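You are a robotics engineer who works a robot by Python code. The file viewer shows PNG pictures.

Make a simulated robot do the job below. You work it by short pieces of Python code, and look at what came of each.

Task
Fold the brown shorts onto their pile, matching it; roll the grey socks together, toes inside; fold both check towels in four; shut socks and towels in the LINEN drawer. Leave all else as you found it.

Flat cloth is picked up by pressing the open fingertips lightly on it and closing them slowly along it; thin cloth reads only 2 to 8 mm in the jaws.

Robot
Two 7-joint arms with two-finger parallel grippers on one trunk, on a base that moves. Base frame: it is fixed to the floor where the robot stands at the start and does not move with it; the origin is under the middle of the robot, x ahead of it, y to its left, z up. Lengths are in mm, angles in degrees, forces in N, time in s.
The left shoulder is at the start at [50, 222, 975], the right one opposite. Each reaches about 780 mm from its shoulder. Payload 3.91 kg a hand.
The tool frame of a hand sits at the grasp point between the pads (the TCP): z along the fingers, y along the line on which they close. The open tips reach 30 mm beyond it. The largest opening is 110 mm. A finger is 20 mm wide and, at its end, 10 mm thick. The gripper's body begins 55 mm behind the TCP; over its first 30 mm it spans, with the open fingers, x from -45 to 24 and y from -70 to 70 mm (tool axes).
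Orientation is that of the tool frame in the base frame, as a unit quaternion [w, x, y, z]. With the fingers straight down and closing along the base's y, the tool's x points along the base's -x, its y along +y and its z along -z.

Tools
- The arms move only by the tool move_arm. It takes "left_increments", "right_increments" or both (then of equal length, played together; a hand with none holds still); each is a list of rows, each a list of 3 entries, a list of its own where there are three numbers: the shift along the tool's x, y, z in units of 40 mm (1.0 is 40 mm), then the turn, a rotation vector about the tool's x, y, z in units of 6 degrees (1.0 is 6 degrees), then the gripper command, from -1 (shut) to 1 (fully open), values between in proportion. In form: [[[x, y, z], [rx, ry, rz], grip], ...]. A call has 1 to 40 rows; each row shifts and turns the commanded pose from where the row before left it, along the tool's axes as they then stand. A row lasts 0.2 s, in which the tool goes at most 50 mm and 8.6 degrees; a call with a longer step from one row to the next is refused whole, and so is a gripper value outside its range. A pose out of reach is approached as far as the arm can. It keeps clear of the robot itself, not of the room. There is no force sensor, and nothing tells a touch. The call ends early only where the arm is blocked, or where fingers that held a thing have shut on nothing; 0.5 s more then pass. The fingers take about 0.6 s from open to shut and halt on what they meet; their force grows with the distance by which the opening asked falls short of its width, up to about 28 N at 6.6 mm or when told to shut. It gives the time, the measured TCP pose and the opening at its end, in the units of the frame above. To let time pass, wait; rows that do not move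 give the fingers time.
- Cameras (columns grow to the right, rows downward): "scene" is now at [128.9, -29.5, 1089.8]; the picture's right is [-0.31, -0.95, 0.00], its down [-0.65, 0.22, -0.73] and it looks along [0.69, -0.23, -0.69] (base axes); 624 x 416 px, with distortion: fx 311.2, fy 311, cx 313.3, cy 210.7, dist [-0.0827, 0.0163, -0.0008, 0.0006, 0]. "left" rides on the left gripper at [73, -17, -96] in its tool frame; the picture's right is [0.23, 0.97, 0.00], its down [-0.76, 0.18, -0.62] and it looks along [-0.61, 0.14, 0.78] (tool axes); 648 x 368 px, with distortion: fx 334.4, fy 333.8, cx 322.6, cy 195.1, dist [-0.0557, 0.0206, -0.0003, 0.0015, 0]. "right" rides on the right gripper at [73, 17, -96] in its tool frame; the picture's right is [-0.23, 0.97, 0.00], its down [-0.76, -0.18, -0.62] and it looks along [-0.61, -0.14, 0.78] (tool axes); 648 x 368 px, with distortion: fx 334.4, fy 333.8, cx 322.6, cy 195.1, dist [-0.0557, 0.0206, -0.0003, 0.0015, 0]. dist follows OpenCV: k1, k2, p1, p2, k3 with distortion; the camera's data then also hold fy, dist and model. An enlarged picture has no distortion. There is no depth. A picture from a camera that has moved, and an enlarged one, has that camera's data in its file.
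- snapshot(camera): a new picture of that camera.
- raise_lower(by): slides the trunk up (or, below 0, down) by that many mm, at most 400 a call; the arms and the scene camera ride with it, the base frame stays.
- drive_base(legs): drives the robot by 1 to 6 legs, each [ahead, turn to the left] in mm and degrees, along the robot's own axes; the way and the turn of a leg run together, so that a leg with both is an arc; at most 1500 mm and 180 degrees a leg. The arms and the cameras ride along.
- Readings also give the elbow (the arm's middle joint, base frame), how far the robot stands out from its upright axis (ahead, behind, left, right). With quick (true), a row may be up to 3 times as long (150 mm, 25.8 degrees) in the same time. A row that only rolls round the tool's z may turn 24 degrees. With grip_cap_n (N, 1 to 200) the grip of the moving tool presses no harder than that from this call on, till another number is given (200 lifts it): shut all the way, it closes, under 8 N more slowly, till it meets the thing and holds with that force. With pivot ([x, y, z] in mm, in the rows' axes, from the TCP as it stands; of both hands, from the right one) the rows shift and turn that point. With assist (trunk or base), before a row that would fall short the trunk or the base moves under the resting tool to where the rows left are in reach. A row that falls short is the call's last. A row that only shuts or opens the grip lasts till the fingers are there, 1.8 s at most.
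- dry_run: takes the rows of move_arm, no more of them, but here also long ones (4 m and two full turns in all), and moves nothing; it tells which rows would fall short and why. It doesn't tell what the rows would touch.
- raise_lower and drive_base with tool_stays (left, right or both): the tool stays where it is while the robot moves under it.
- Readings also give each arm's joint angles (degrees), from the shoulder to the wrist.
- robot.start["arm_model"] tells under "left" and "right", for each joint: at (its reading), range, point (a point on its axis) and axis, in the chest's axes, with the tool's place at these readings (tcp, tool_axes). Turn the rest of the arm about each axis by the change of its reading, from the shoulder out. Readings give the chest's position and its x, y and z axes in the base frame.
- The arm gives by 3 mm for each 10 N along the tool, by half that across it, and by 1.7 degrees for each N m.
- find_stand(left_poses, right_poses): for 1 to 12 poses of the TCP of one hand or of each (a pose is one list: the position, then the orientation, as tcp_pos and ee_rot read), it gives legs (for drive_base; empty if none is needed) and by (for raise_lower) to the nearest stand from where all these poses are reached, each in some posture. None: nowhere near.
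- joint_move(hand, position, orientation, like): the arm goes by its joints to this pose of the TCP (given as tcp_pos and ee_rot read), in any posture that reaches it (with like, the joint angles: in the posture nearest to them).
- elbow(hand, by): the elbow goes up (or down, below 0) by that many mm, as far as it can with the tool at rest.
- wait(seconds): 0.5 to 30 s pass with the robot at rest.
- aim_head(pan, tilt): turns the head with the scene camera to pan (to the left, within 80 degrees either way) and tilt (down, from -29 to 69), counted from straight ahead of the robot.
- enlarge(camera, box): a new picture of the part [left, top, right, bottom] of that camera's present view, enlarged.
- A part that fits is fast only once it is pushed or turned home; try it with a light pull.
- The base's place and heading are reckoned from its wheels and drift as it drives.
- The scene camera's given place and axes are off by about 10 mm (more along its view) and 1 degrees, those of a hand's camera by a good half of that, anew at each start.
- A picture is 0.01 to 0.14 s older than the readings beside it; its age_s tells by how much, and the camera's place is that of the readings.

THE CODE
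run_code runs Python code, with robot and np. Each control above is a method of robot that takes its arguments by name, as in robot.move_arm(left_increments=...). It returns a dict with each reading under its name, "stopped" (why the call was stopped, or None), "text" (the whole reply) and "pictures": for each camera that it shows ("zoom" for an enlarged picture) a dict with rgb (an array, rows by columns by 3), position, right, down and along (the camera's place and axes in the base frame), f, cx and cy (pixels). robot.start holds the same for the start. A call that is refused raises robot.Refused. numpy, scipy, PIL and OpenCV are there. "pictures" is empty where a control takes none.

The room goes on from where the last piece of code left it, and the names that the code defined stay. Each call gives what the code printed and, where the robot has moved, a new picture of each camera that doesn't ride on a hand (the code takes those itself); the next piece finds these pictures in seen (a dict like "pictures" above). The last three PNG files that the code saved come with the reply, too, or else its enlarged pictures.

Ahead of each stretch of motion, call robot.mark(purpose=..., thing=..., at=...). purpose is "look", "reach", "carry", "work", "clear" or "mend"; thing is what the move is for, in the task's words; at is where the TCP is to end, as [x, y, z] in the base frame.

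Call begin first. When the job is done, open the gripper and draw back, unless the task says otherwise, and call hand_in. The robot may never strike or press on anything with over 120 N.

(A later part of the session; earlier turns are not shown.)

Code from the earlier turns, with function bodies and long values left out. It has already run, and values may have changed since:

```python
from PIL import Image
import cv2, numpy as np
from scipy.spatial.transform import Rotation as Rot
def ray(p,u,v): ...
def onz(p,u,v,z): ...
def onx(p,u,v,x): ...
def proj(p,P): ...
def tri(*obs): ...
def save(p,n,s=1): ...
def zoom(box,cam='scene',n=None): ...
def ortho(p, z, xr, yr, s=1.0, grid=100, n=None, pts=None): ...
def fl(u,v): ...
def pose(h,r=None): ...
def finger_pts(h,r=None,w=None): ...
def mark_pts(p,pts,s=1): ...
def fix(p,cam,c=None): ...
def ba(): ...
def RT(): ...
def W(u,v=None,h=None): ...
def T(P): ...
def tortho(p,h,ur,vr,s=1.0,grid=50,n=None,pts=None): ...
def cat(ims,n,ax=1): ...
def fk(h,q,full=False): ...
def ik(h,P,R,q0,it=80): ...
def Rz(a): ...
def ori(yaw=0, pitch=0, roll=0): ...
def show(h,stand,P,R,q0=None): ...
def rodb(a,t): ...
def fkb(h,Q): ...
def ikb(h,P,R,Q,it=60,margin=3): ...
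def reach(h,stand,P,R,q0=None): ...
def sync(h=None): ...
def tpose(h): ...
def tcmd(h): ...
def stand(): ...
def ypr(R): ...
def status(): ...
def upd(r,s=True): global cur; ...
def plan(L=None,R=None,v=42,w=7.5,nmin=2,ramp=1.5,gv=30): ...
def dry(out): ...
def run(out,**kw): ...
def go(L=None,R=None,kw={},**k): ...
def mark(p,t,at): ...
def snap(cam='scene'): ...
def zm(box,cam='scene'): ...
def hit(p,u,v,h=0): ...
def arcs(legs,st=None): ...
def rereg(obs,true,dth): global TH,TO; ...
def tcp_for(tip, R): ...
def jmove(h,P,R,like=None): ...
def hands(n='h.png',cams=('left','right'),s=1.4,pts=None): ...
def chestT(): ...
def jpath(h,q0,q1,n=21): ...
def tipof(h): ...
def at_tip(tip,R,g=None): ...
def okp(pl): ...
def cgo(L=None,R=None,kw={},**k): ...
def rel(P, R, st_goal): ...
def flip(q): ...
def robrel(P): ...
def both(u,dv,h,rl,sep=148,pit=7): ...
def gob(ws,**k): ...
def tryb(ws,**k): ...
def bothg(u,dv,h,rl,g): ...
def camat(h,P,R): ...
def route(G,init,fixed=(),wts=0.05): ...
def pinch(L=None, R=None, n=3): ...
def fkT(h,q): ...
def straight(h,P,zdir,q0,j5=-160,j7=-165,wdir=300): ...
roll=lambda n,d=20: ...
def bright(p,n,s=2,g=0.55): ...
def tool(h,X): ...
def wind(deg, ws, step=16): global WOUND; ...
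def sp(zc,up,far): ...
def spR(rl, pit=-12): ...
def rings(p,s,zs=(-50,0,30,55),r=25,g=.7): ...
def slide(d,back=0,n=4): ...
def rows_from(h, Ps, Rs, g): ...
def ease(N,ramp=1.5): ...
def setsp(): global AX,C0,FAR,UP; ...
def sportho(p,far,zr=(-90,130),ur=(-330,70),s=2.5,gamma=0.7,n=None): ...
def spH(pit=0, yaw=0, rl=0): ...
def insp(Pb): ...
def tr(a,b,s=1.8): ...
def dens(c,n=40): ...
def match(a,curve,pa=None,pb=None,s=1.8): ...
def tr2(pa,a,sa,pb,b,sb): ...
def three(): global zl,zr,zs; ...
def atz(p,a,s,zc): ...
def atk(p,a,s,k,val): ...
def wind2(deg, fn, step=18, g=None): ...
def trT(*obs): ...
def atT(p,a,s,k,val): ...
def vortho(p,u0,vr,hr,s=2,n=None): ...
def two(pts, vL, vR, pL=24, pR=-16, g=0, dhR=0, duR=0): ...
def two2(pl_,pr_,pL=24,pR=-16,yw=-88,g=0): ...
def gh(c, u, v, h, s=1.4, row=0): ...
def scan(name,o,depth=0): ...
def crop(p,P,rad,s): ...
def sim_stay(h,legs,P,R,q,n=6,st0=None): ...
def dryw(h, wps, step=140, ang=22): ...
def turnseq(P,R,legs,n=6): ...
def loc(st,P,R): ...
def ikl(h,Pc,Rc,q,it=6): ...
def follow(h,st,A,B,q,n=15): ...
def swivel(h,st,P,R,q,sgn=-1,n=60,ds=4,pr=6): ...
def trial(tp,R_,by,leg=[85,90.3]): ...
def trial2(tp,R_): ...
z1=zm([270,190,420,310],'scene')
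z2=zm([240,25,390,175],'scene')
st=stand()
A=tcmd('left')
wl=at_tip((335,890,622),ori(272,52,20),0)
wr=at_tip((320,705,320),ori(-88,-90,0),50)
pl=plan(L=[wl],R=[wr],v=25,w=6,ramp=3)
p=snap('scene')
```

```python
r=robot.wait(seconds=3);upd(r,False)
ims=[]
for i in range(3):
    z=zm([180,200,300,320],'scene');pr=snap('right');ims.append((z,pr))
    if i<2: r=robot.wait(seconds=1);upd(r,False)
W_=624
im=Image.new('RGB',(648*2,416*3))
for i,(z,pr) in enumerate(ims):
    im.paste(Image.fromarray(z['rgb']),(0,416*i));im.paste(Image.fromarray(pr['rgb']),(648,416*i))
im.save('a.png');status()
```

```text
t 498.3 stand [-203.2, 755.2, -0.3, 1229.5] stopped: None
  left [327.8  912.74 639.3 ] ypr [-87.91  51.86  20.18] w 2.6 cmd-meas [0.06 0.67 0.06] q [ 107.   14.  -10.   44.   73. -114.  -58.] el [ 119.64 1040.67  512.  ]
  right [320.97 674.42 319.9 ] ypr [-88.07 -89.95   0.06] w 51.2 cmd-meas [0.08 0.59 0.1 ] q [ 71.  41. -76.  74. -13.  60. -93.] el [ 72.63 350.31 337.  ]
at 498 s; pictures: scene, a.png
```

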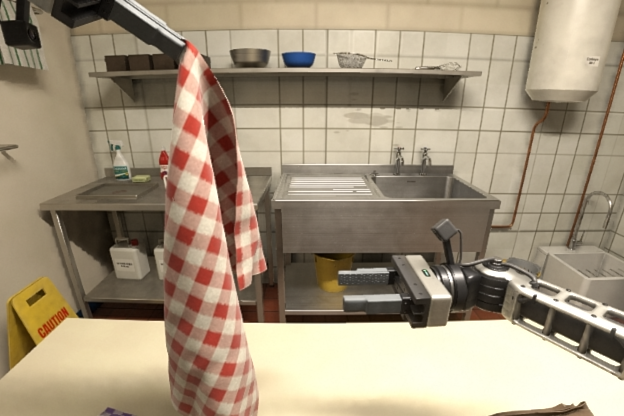

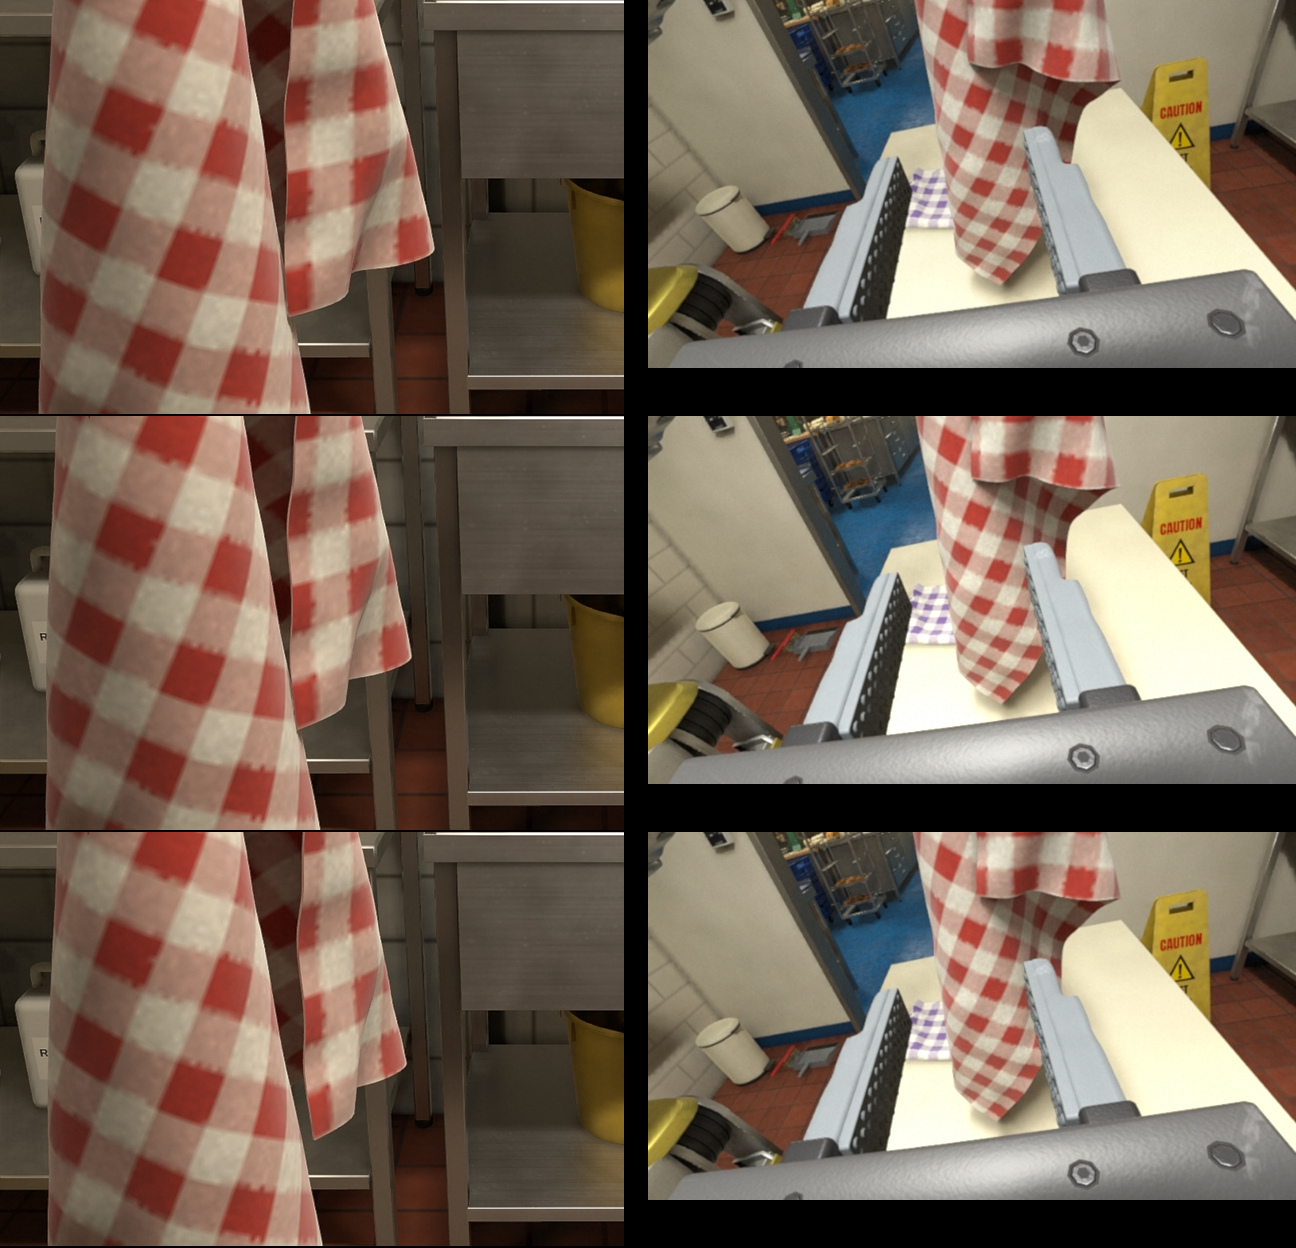

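```python
z,pr=ims[1]
for nm,a,b in (('C',(299,729-416),(973-648,480-416)),('30',(340,712-416),(1004-648,482-416)),('far',(410,660-416),(1116-648,487-416))):
    print(nm,trT((z,*a),(pr,*b)))
z,pr=ims[2]
for nm,a,b in (('C',(314,1139-832),(977-648,897-832)),('30',(350,1118-832),(1008-648,898-832)),('far',(405,1069-832),(1119-648,899-832))):
    print(nm,trT((z,*a),(pr,*b)))
z=zm([270,0,490,150],'right');save(z,'a.png',2)
z2=zm([150,100,330,340],'scene');save(z2,'b.png',2)
```

```text
C (array([319.6, 849.9, 315.9]), [0.4, 0.4])
30 (array([341.8, 838.2, 311.2]), [1.6, 1.6])
far (array([415.4, 819.1, 295.4]), [4.6, 4.6])
C (array([322.9, 844.4, 316.3]), [0.5, 0.5])
30 (array([345.1, 834.2, 312.9]), [0.6, 0.6])
far (array([418.5, 821.8, 297.2]), [4.1, 4.1])
at 499 s; pictures: a.png, b.png
```

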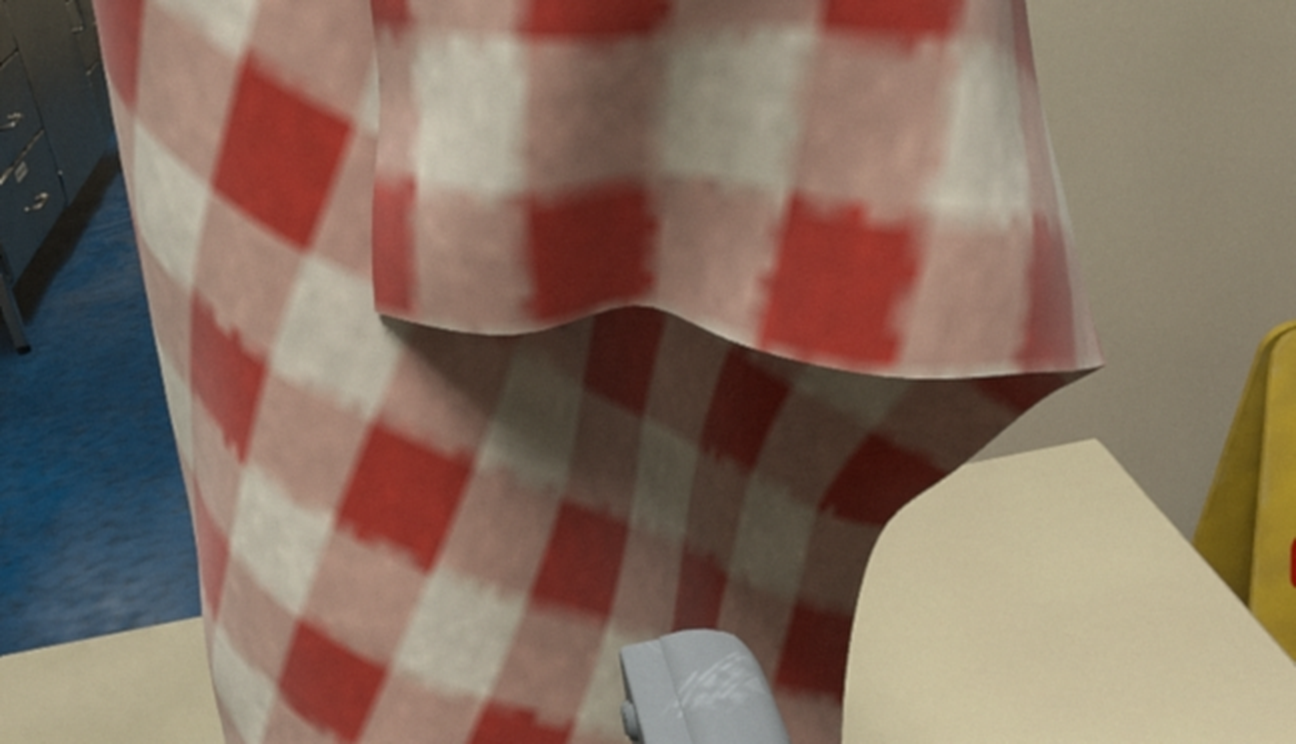

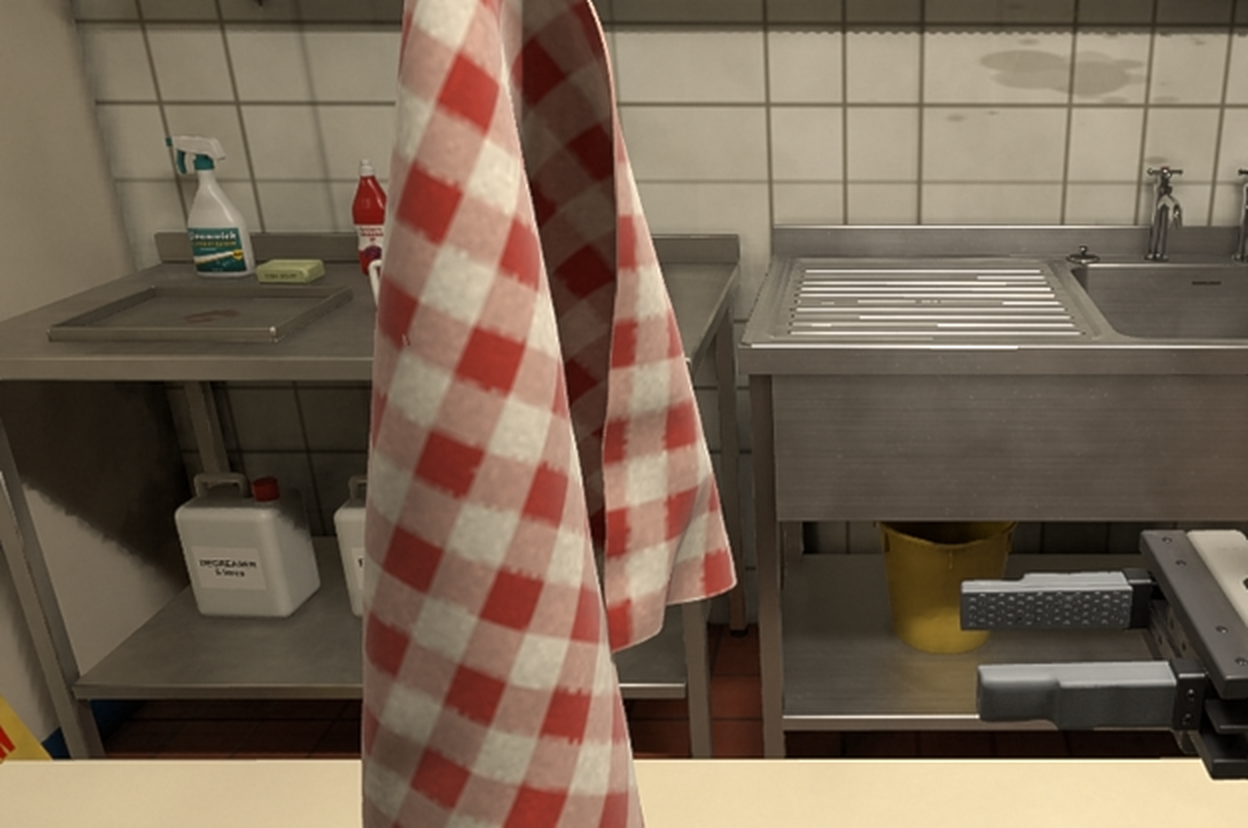

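```python
Rr=[(283,153),(403,493),(226,372),(332,685),(580,555),(122,40)];Ss=[(552,492),(508,595),(585,615),(562,715),(475,695),(490,362),(618,760)]
for a in Rr:
    for b in Ss:
        X,e=trT((z,a[0]/2,a[1]/2),(z2,b[0]/2,b[1]/2))
        if e[0]<3.5: print(a,b,X,e)
print('C',trT((z,380/2,314/2),(z2,612/2,653/2)))
for px in ((612,650),(597,560),(575,450)): print('scene silhouette',[atT(z2,px,2,0,u) for u in(290,310,330)])
for px in ((150,300),(130,180)): print('right silhouette',[atT(z,px,2,1,v) for v in(880,900,920)])
```

```text
(283, 153) (585, 615) [310.  857.7 341.6] [0.3, 0.3]
(226, 372) (562, 715) [290.7 864.7 308.8] [0.4, 0.4]
(122, 40) (508, 595) [287.8 878.  361.6] [2.3, 2.3]
C (array([320. , 851.4, 316.6]), [0.2, 0.2])
scene silhouette [array([290., 842., 339.]), array([310., 848., 325.]), array([330., 854., 311.])]
scene silhouette [array([290., 845., 378.]), array([310., 851., 366.]), array([330., 857., 355.])]
scene silhouette [array([290., 848., 422.]), array([310., 855., 413.]), array([330., 861., 404.])]
right silhouette [array([278., 880., 320.]), array([274., 900., 315.]), array([270., 920., 309.])]
right silhouette [array([281., 880., 339.]), array([277., 900., 335.]), array([273., 920., 332.])]
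at 499 s; pictures: none, as the robot has not moved
```

```python
for px in ((612,150),(614,250),(607,400),(605,520)): print('hem',[atT(z2,px,2,0,u) for u in(300,320,340)])
for px in ((520,150),(540,250),(568,400),(590,520)): print('body',[atT(z2,px,2,0,u) for u in(320,)])
seq=[at_tip((270,760,380),ori(-120,-88,0)),at_tip((260,815,450),ori(-158,-85,0)),at_tip((345,845,460),ori(-158,-85,0)),at_tip((340,845,328),ori(-158,-85,0)),
     at_tip((320,740,420),ori(-125,-65,0)),at_tip((340,585,490),ori(-88,-25,20)),at_tip((160,585,250),ori(-88,-16,0)),at_tip((400,585,10),ori(-88,-16,20))]
print(dryw('right',seq))
q=np.array([71,41,-76,74,-13,60,-93.]);a=tcmd('right')
for b in seq:
    q=follow('right',stand(),a,b,q);a=b;Pc,Rc,M,o=loc(stand(),b[0],b[1]);print(q.round(),(fkb('right',q[None])[2][0][3]@M.T+o).round())
```

```text
hem [array([300., 829., 525.]), array([320., 834., 522.]), array([340., 839., 519.])]
hem [array([300., 831., 491.]), array([320., 836., 487.]), array([340., 841., 482.])]
hem [array([300., 838., 437.]), array([320., 844., 429.]), array([340., 849., 421.])]
hem [array([300., 843., 389.]), array([320., 849., 378.]), array([340., 855., 368.])]
body [array([320., 866., 522.])]
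body [array([320., 863., 487.])]
body [array([320., 858., 429.])]
body [array([320., 855., 378.])]
([2, 4, 5, 6, 8, 11, 14, 17], 'every row is in reach')
[ 91.  53. -95. 122. -15. -10. -76.] [ 41. 307. 410.]
[115.  19. -98. 127.  23. -81. -77.] [108. 455. 529.]
[112.  14. -99. 107.  22. -66. -82.] [118. 478. 519.]
[  98.   11. -110.  108.    1.  -72.  -71.] [139. 491. 443.]
[ 147.   28. -144.  108.   45.   10.  -95.] [  5. 401. 624.]
[ 155.   11. -171.   68.   12.   70.  -98.] [-13. 477. 666.]
[ 158.    9. -176.  122.   10.   38. -100.] [-28. 487. 676.]
[  96.   10. -163.   61.    8.   20. -113.] [140. 483. 422.]
at 499 s; pictures: scene
```

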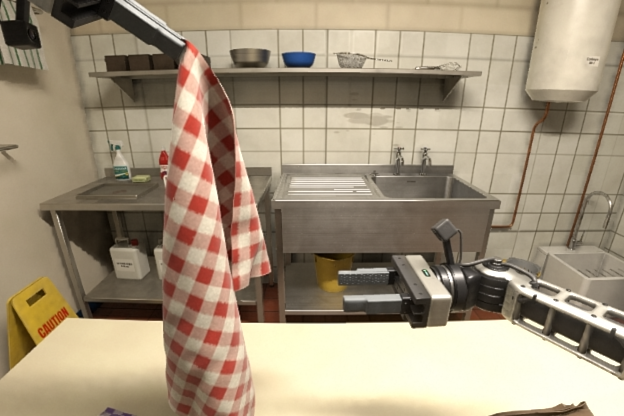

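```python
mark('reach','red check towel',(312,838,328))
pl=plan(R=[at_tip((275,760,400),ori(-122,-88,0),45),at_tip((265,812,475),ori(-160,-86,0),40)],v=35,w=7)
if okp(pl): run(pl)
status()
pr=snap('right');save(pr,'a.png',2)
ps_=snap('scene')
```

```text
t 502.9 stand [-203.2, 755.2, -0.3, 1229.6] stopped: None
  left [327.71 912.72 639.3 ] ypr [-87.91  51.86  20.18] w 2.6 cmd-meas [0.16 0.69 0.06] q [ 107.   14.  -10.   44.   73. -114.  -58.] el [ 119.64 1040.67  512.  ]
  right [237.94 800.98 477.1 ] ypr [-160.17  -85.76    0.13] w 38.9 cmd-meas [-1.06  0.79 -0.01] q [ 123.   17. -100.  124.   28.  -79.  -74.] el [ 90.55 459.23 565.  ]
at 503 s; pictures: scene, a.png
```

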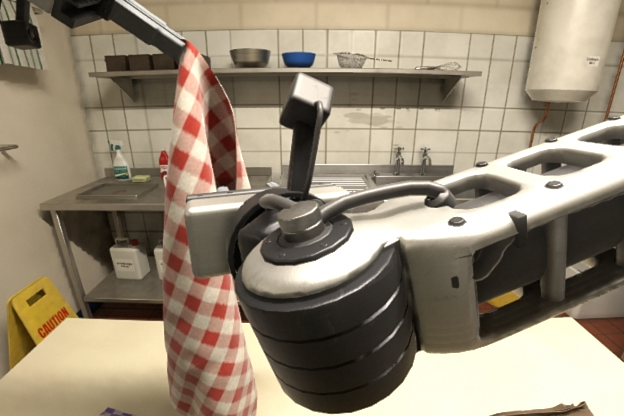

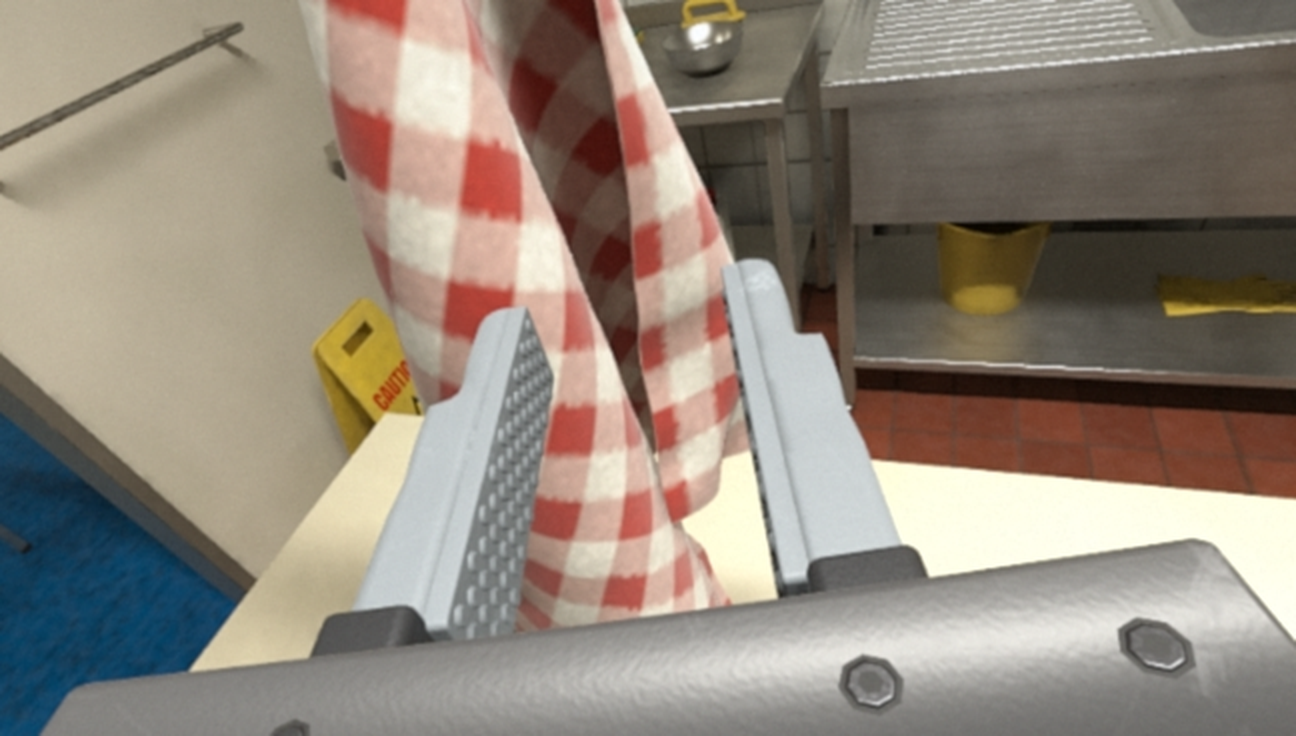

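```python
print(T(pr['position']).round())
for a,b in (((616,99),(619,213)),((627,167),(617,262)),((632,230),(615,325)),((636,278),(612,369)),((639,330),(607,420)),((643,368),(605,463)),((651,415),(605,510)),((672,522),(612,653))):
    print(trT((pr,a[0]/2,a[1]/2),(z2,b[0]/2,b[1]/2)))
for px in ((510,100),(545,200),(592,310)): print('body',[atT(pr,px,2,0,u) for u in(310,330)])
```

```text
[166. 755. 558.]
(array([341.5, 838.1, 495.2]), [0.8, 0.8])
(array([337.5, 838.8, 476.9]), [1.5, 1.5])
(array([342.2, 843.9, 451.7]), [0.0, 0.0])
(array([339.8, 846. , 434.3]), [0.1, 0.1])
(array([336.5, 848.8, 414. ]), [0.2, 0.2])
(array([336. , 851.3, 395.6]), [0.0, 0.0])
(array([328.5, 850.3, 378. ]), [0.7, 0.7])
(array([321.7, 851.9, 315.2]), [0.0, 0.0])
body [array([310., 851., 509.]), array([330., 864., 502.])]
body [array([310., 851., 481.]), array([330., 864., 471.])]
body [array([310., 848., 444.]), array([330., 861., 428.])]
at 503 s; pictures: none, as the robot has not moved
```

```python
Rr_=ori(-166,-87,0)
pl=plan(R=[at_tip((320,823,480),Rr_,35),at_tip((366,834,478),Rr_,34)],v=25)
if okp(pl): run(pl)
pr1=snap('right');save(pr1,'a.png',2)
pl=plan(R=[at_tip((364,838,420),Rr_,30),at_tip((352,838,350),Rr_,24)],v=25)
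if okp(pl): run(pl)
status();pr2=snap('right');save(pr2,'b.png',2)
```

```text
t 507.0 stand [-203.2, 755.2, -0.3, 1228.4] stopped: None
  left [327.71 912.72 639.4 ] ypr [-87.91  51.86  20.18] w 2.6 cmd-meas [ 0.16  0.69 -0.04] q [ 107.   14.  -10.   43.   73. -114.  -58.] el [ 118.66 1040.49  512.  ]
  right [322.34 829.95 351.7 ] ypr [-165.95  -87.16   -0.01] w 23.1 cmd-meas [ 0.59  0.81 -0.13] q [ 106.    5. -114.  105.    9.  -79.  -64.] el [135.08 522.15 483.  ]
at 507 s; pictures: scene, a.png, b.png
```

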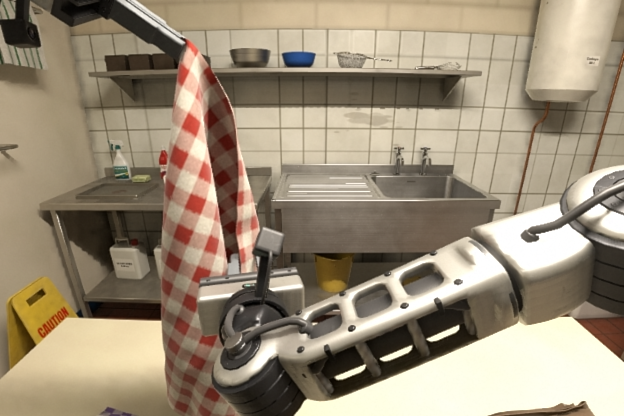

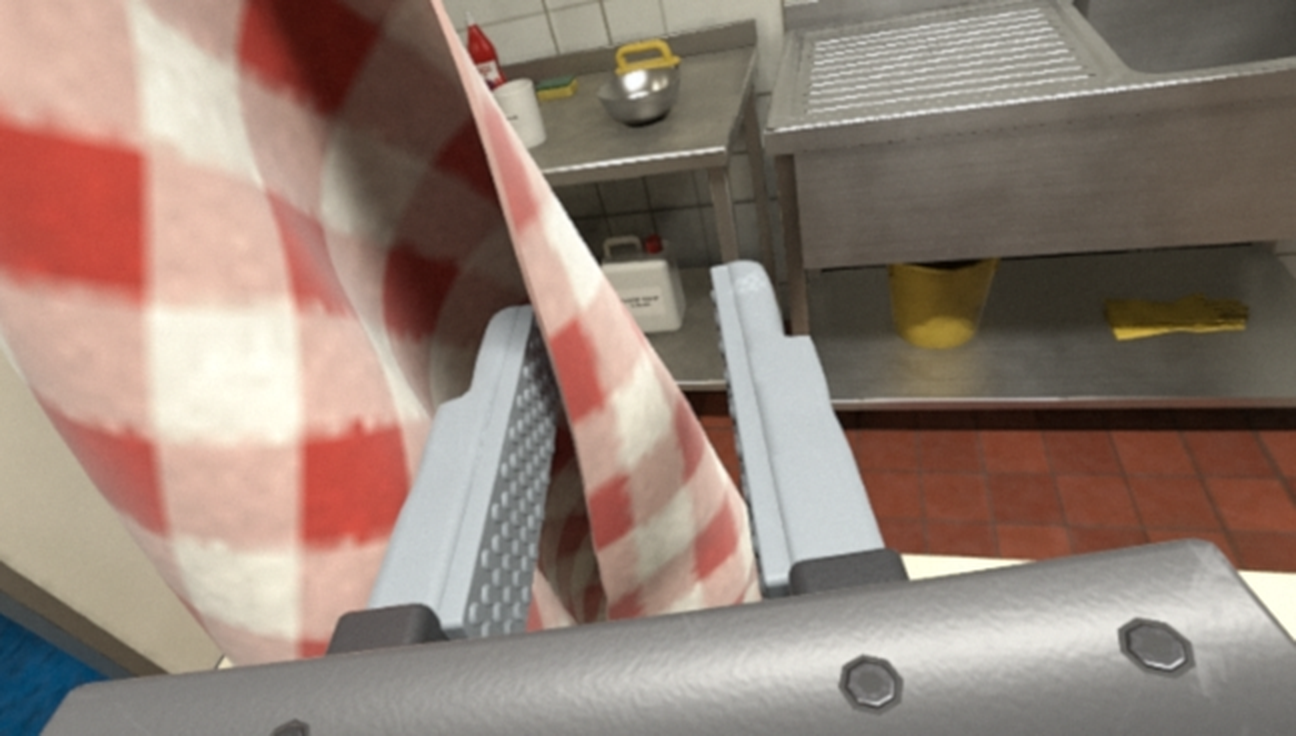

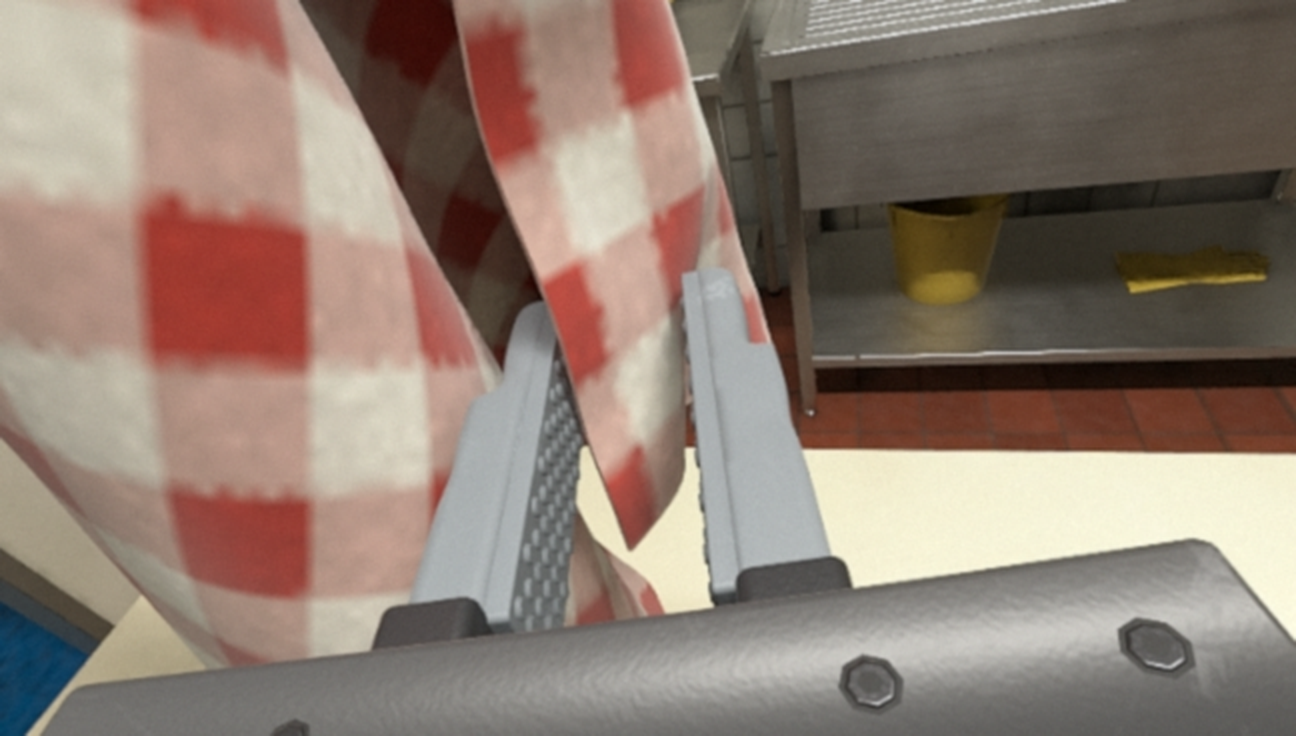

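```python
pr3=snap('right');save(pr3,'a.png',2)
for hh in (314,317,320): print(atT(pr2,(632,548),2,2,hh),atT(pr2,(682,482),2,2,hh-3))
print(atT(pr2,(565,345),2,2,362),atT(pr2,(582,398),2,2,356))
```

```text
[320. 838. 314.] [341. 832. 311.]
[318. 837. 317.] [339. 831. 314.]
[316. 836. 320.] [336. 830. 317.]
[330. 842. 362.] [323. 838. 356.]
at 508 s; pictures: a.png
```

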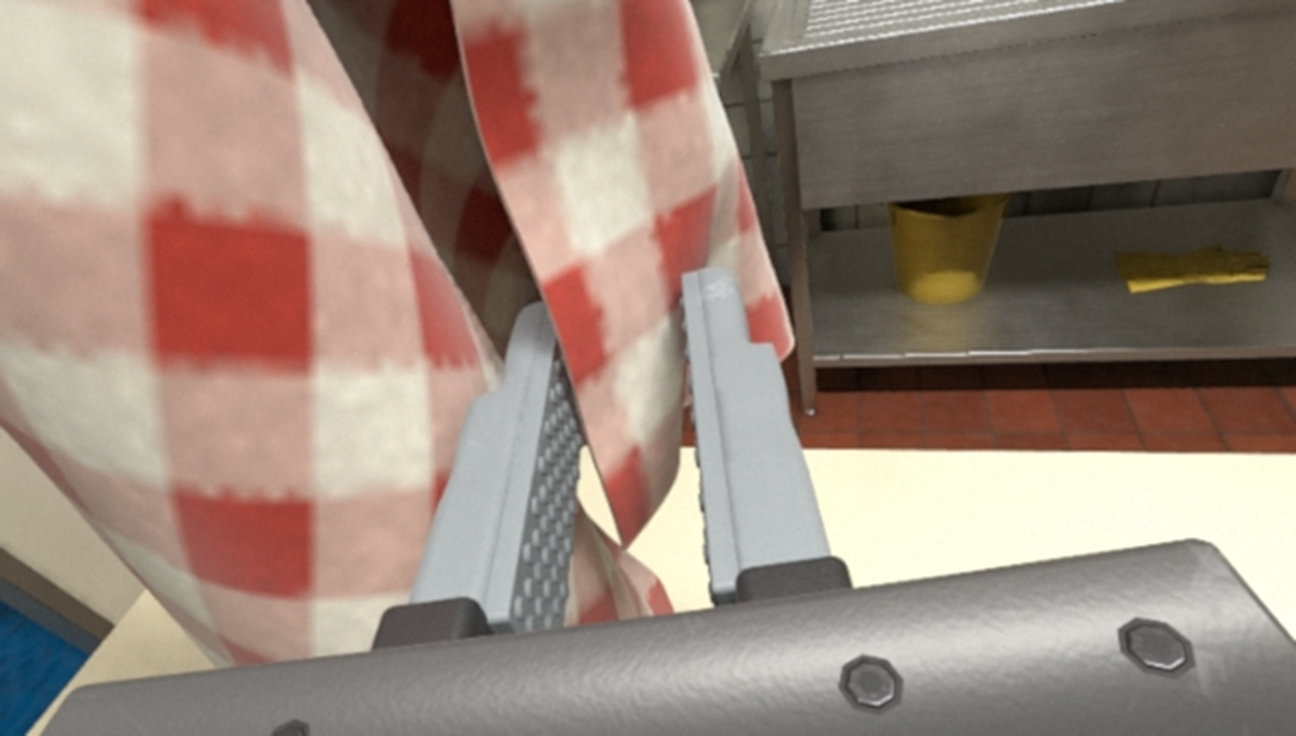

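```python
go(R=[at_tip((341,839,324),Rr_,22)],v=20)
pr4=snap('right');save(pr4,'a.png',2)
go(R=[(None,None,0)],gv=8,ramp=0.01)
status();pr5=snap('right');save(pr5,'b.png',2)
```

```text
t 511.2 stand [-203.2, 755.2, -0.3, 1228.3] stopped: None
  left [327.8  912.74 639.3 ] ypr [-87.91  51.86  20.18] w 2.6 cmd-meas [0.06 0.67 0.06] q [ 107.   14.  -10.   43.   73. -114.  -58.] el [ 118.66 1040.49  512.  ]
  right [311.83 831.3  325.5 ] ypr [-165.79  -87.     -0.02] w 2.0 cmd-meas [0.1  0.45 0.07] q [ 103.    4. -116.  105.    6.  -82.  -63.] el [139.11 527.96 467.  ]
at 511 s; pictures: scene, a.png, b.png
```

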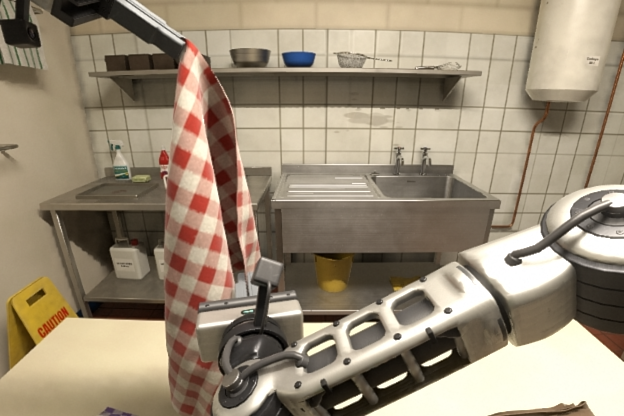

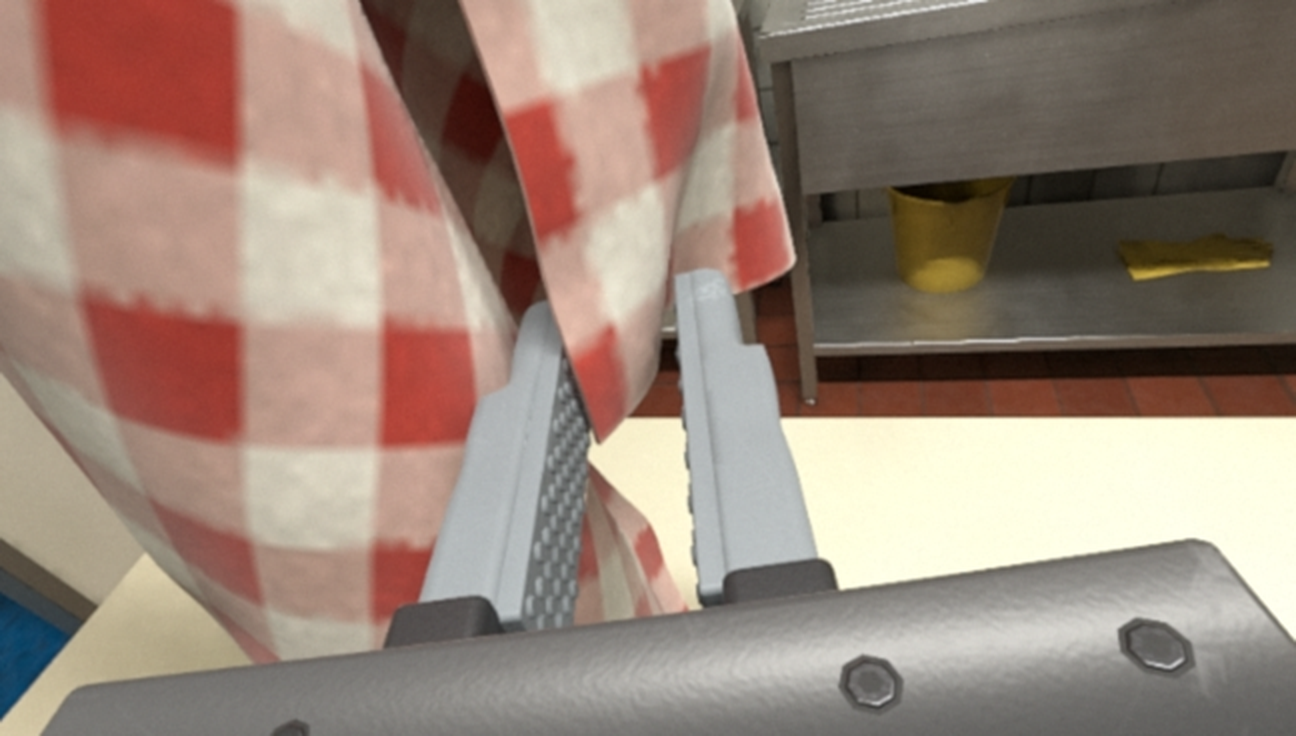

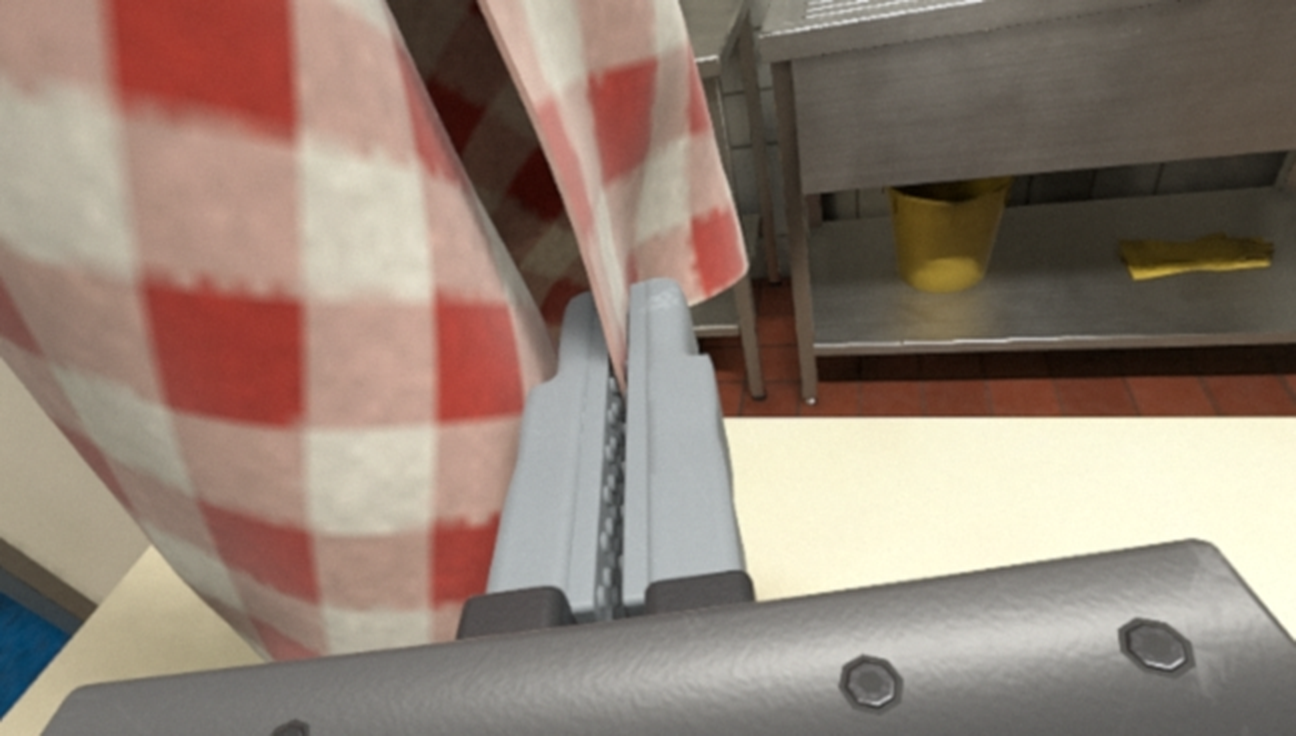

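```python
mark('work','red check towel',(335,620,560))
pl=plan(L=[at_tip((335,893,600),ori(-88,49,18),0),at_tip((335,900,565),ori(-88,44,16),0),at_tip((335,908,540),ori(-88,38,15),0)],
        R=[at_tip((320,785,360),ori(-145,-80,0),0),at_tip((320,690,445),ori(-115,-60,5),0),at_tip((335,632,540),ori(-90,-35,15),0)],v=28,w=6,ramp=2.5)
if okp(pl): run(pl)
status()
p=snap('scene');save(p,'a.png',2)
```

```text
t 515.3 stand [-203.1, 755.1, -0.3, 1228.7] stopped: None
  left [328.53 926.18 563.  ] ypr [-87.99  38.03  14.72] w 2.6 cmd-meas [-0.29  0.07 -0.17] q [ 105.   28.  -46.   56.   98. -107.  -52.] el [ 103.34 1102.76  493.  ]
  right [328.77 613.24 563.3 ] ypr [-90.25 -35.01  15.01] w 2.0 cmd-meas [-0.13  1.56  0.44] q [ 140.   25. -126.   55.  -21.   81.  -70.] el [ 32.1  417.17 613.  ]
at 515 s; pictures: scene, a.png
```

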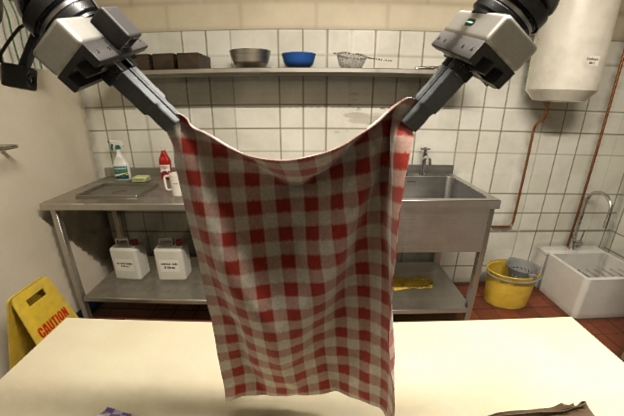

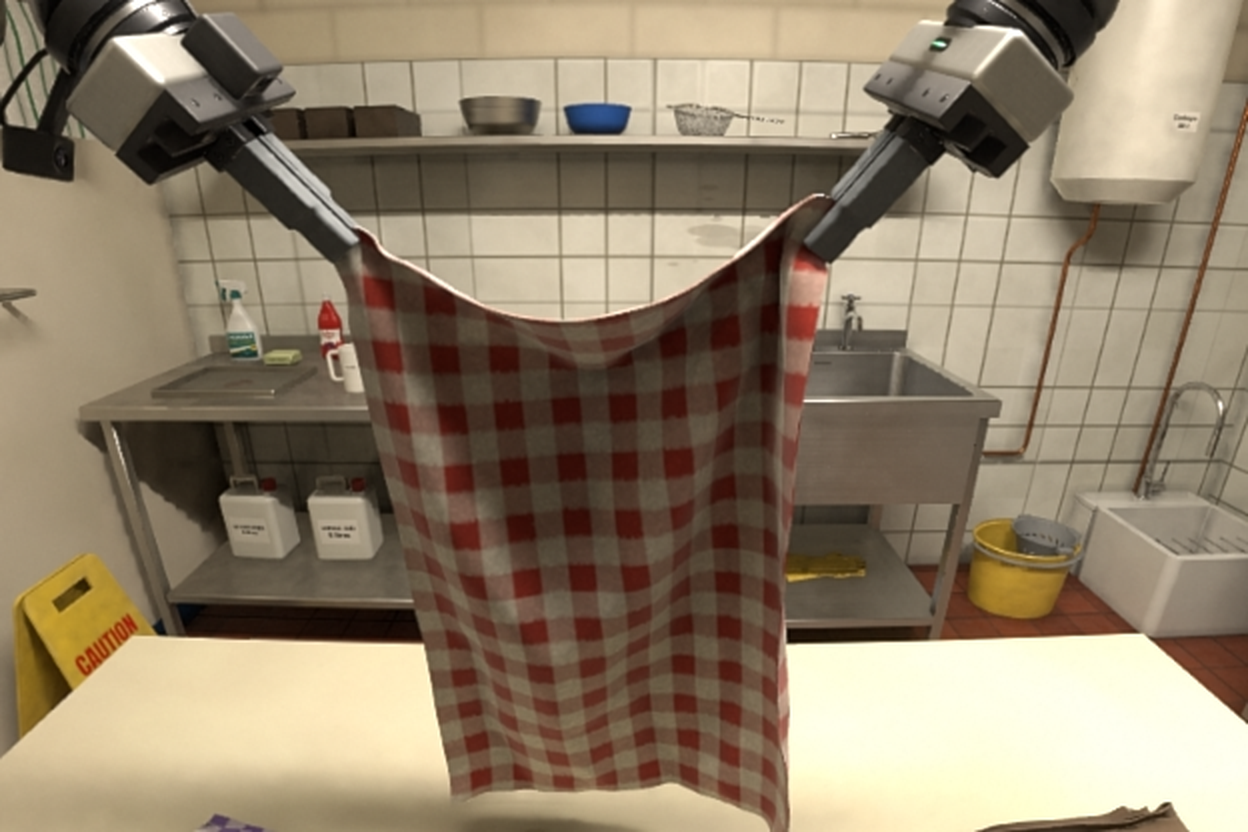

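```python
pl=plan(L=[at_tip((350,918,530),ori(-88,35,18),0)],R=[at_tip((350,611,530),ori(-90,-20,18),0)],v=15,w=5,ramp=2)
if okp(pl): run(pl)
r=robot.aim_head(pan=0,tilt=33);upd(r,False)
status()
p=snap('scene');save(p,'a.png',2)
z=zm([170,10,450,350],'scene');save(z,'b.png',2)
```

```text
t 520.4 stand [-203.2, 755.2, -0.3, 1229.3] stopped: None
  left [342.07 935.03 553.5 ] ypr [-87.9   35.11  17.7 ] w 2.6 cmd-meas [-0.26 -0.1  -0.13] q [ 105.   29.  -48.   56.   95. -105.  -56.] el [ 102.99 1104.72  492.  ]
  right [341.85 599.34 556.6 ] ypr [-90.03 -20.14  17.77] w 2.0 cmd-meas [-0.56  1.4   0.21] q [ 140.   21. -124.   52.  -36.   85.  -67.] el [ 38.74 436.66 618.  ]
at 521 s; pictures: scene, a.png, b.png
```

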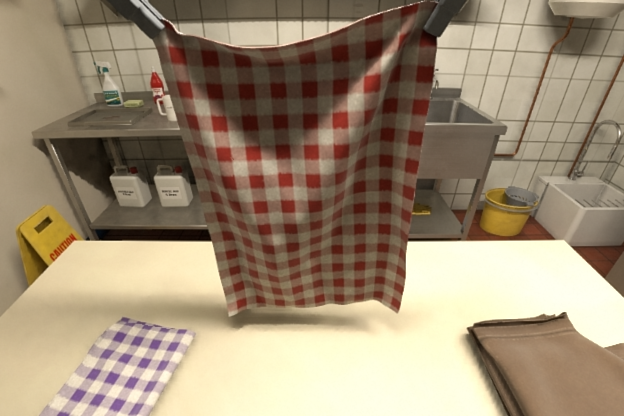

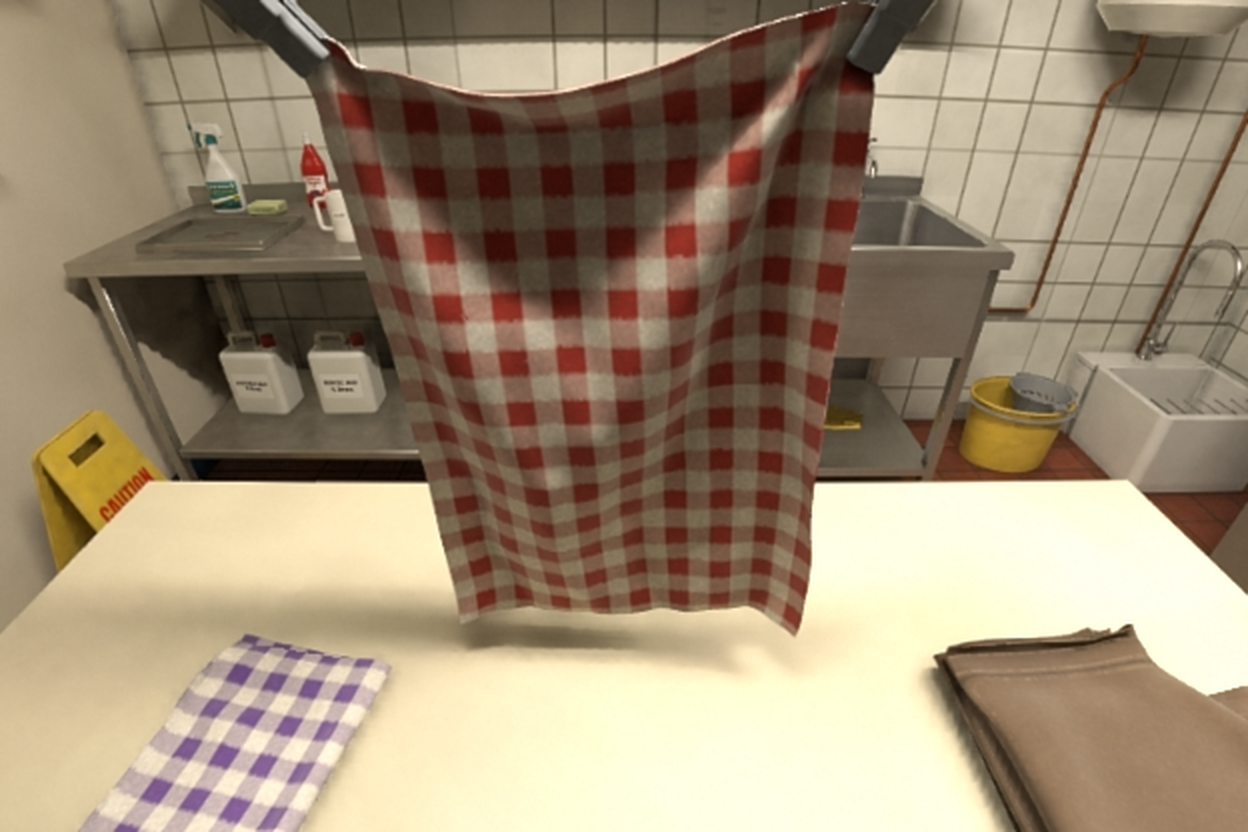

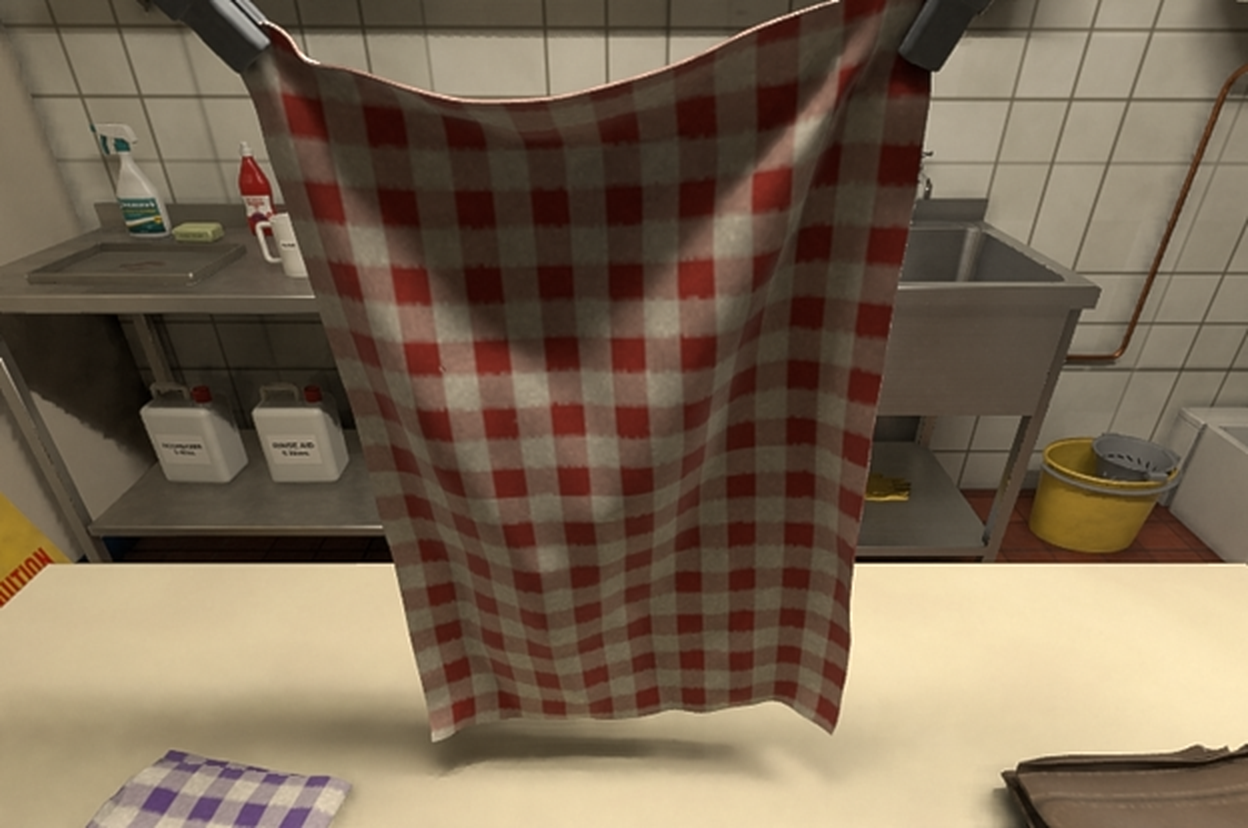

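```python
ys=[(906,82),(902,165),(886,246),(876,320),(866,386),(856,445)]
print([atT(z,q,2,0,350)[2] for q in ys])
print('bl',[atT(z,(433,742),2,0,u) for u in(320,350)],'br',[atT(z,(835,735),2,0,u) for u in(320,350)])
print('tips',atT(z,(250,55),2,0,350),atT(z,(920,62),2,0,350),tipof('left').round(),tipof('right').round())
tortho(p,0,(150,700),(-100,1500),0.8,100,n='a.png')
```

```text
[np.float64(520.0), np.float64(483.0), np.float64(443.0), np.float64(401.0), np.float64(360.0), np.float64(320.0)]
bl [array([320., 897.,  70.]), array([350., 909.,  31.])] br [array([320., 583.,  78.]), array([350., 570.,  40.])]
tips [350. 922. 530.] [350. 606. 528.] [350. 918. 530.] [350. 610. 530.]
at 521 s; pictures: a.png
```

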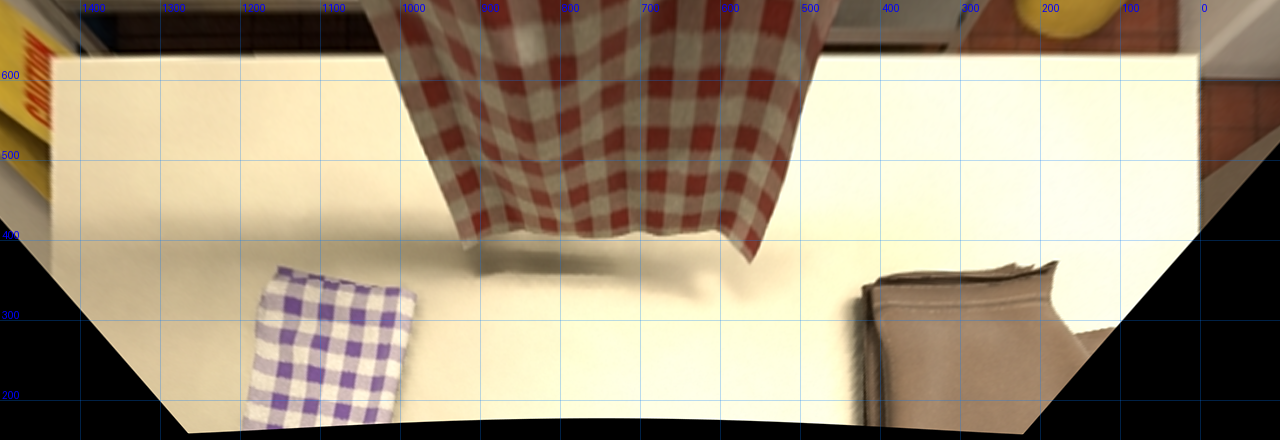

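```python
def lay(pts,dR=20,vL=930,vR=598):
    L=[at_tip((u,vL,h),ori(-88,pl_,r_),0) for u,h,r_,pl_ in pts]
    R=[at_tip((u,vR,h-dR),ori(-90,-16,r_),0) for u,h,r_,pl_ in pts]
    return dict(L=L,R=R)
pl=plan(**lay([(420,508,24,32)]),v=18,w=5,ramp=2.5)
if okp(pl): run(pl)
p=snap('scene');save(p,'a.png',2)
pl2=plan(**lay([(395,488,22,30),(355,462,20,28),(300,412,16,26),(225,338,12,24)]),v=22,w=5,ramp=2)
print(okp(pl2));status()
```

```text
True
t 522.8 stand [-203.2, 755.2, -0.3, 1229.3] stopped: None
  left [408.44 945.09 531.5 ] ypr [-87.87  32.05  24.  ] w 2.6 cmd-meas [ 0.67  0.44 -0.26] q [107.  22. -51.  39.  87. -98. -72.] el [ 112.79 1072.96  502.  ]
  right [408.26 588.37 514.1 ] ypr [-89.76 -15.95  23.92] w 2.0 cmd-meas [0.02 1.36 0.24] q [ 131.   17. -124.   44.  -42.   78.  -74.] el [ 71.68 456.84 590.  ]
at 523 s; pictures: scene, a.png
```

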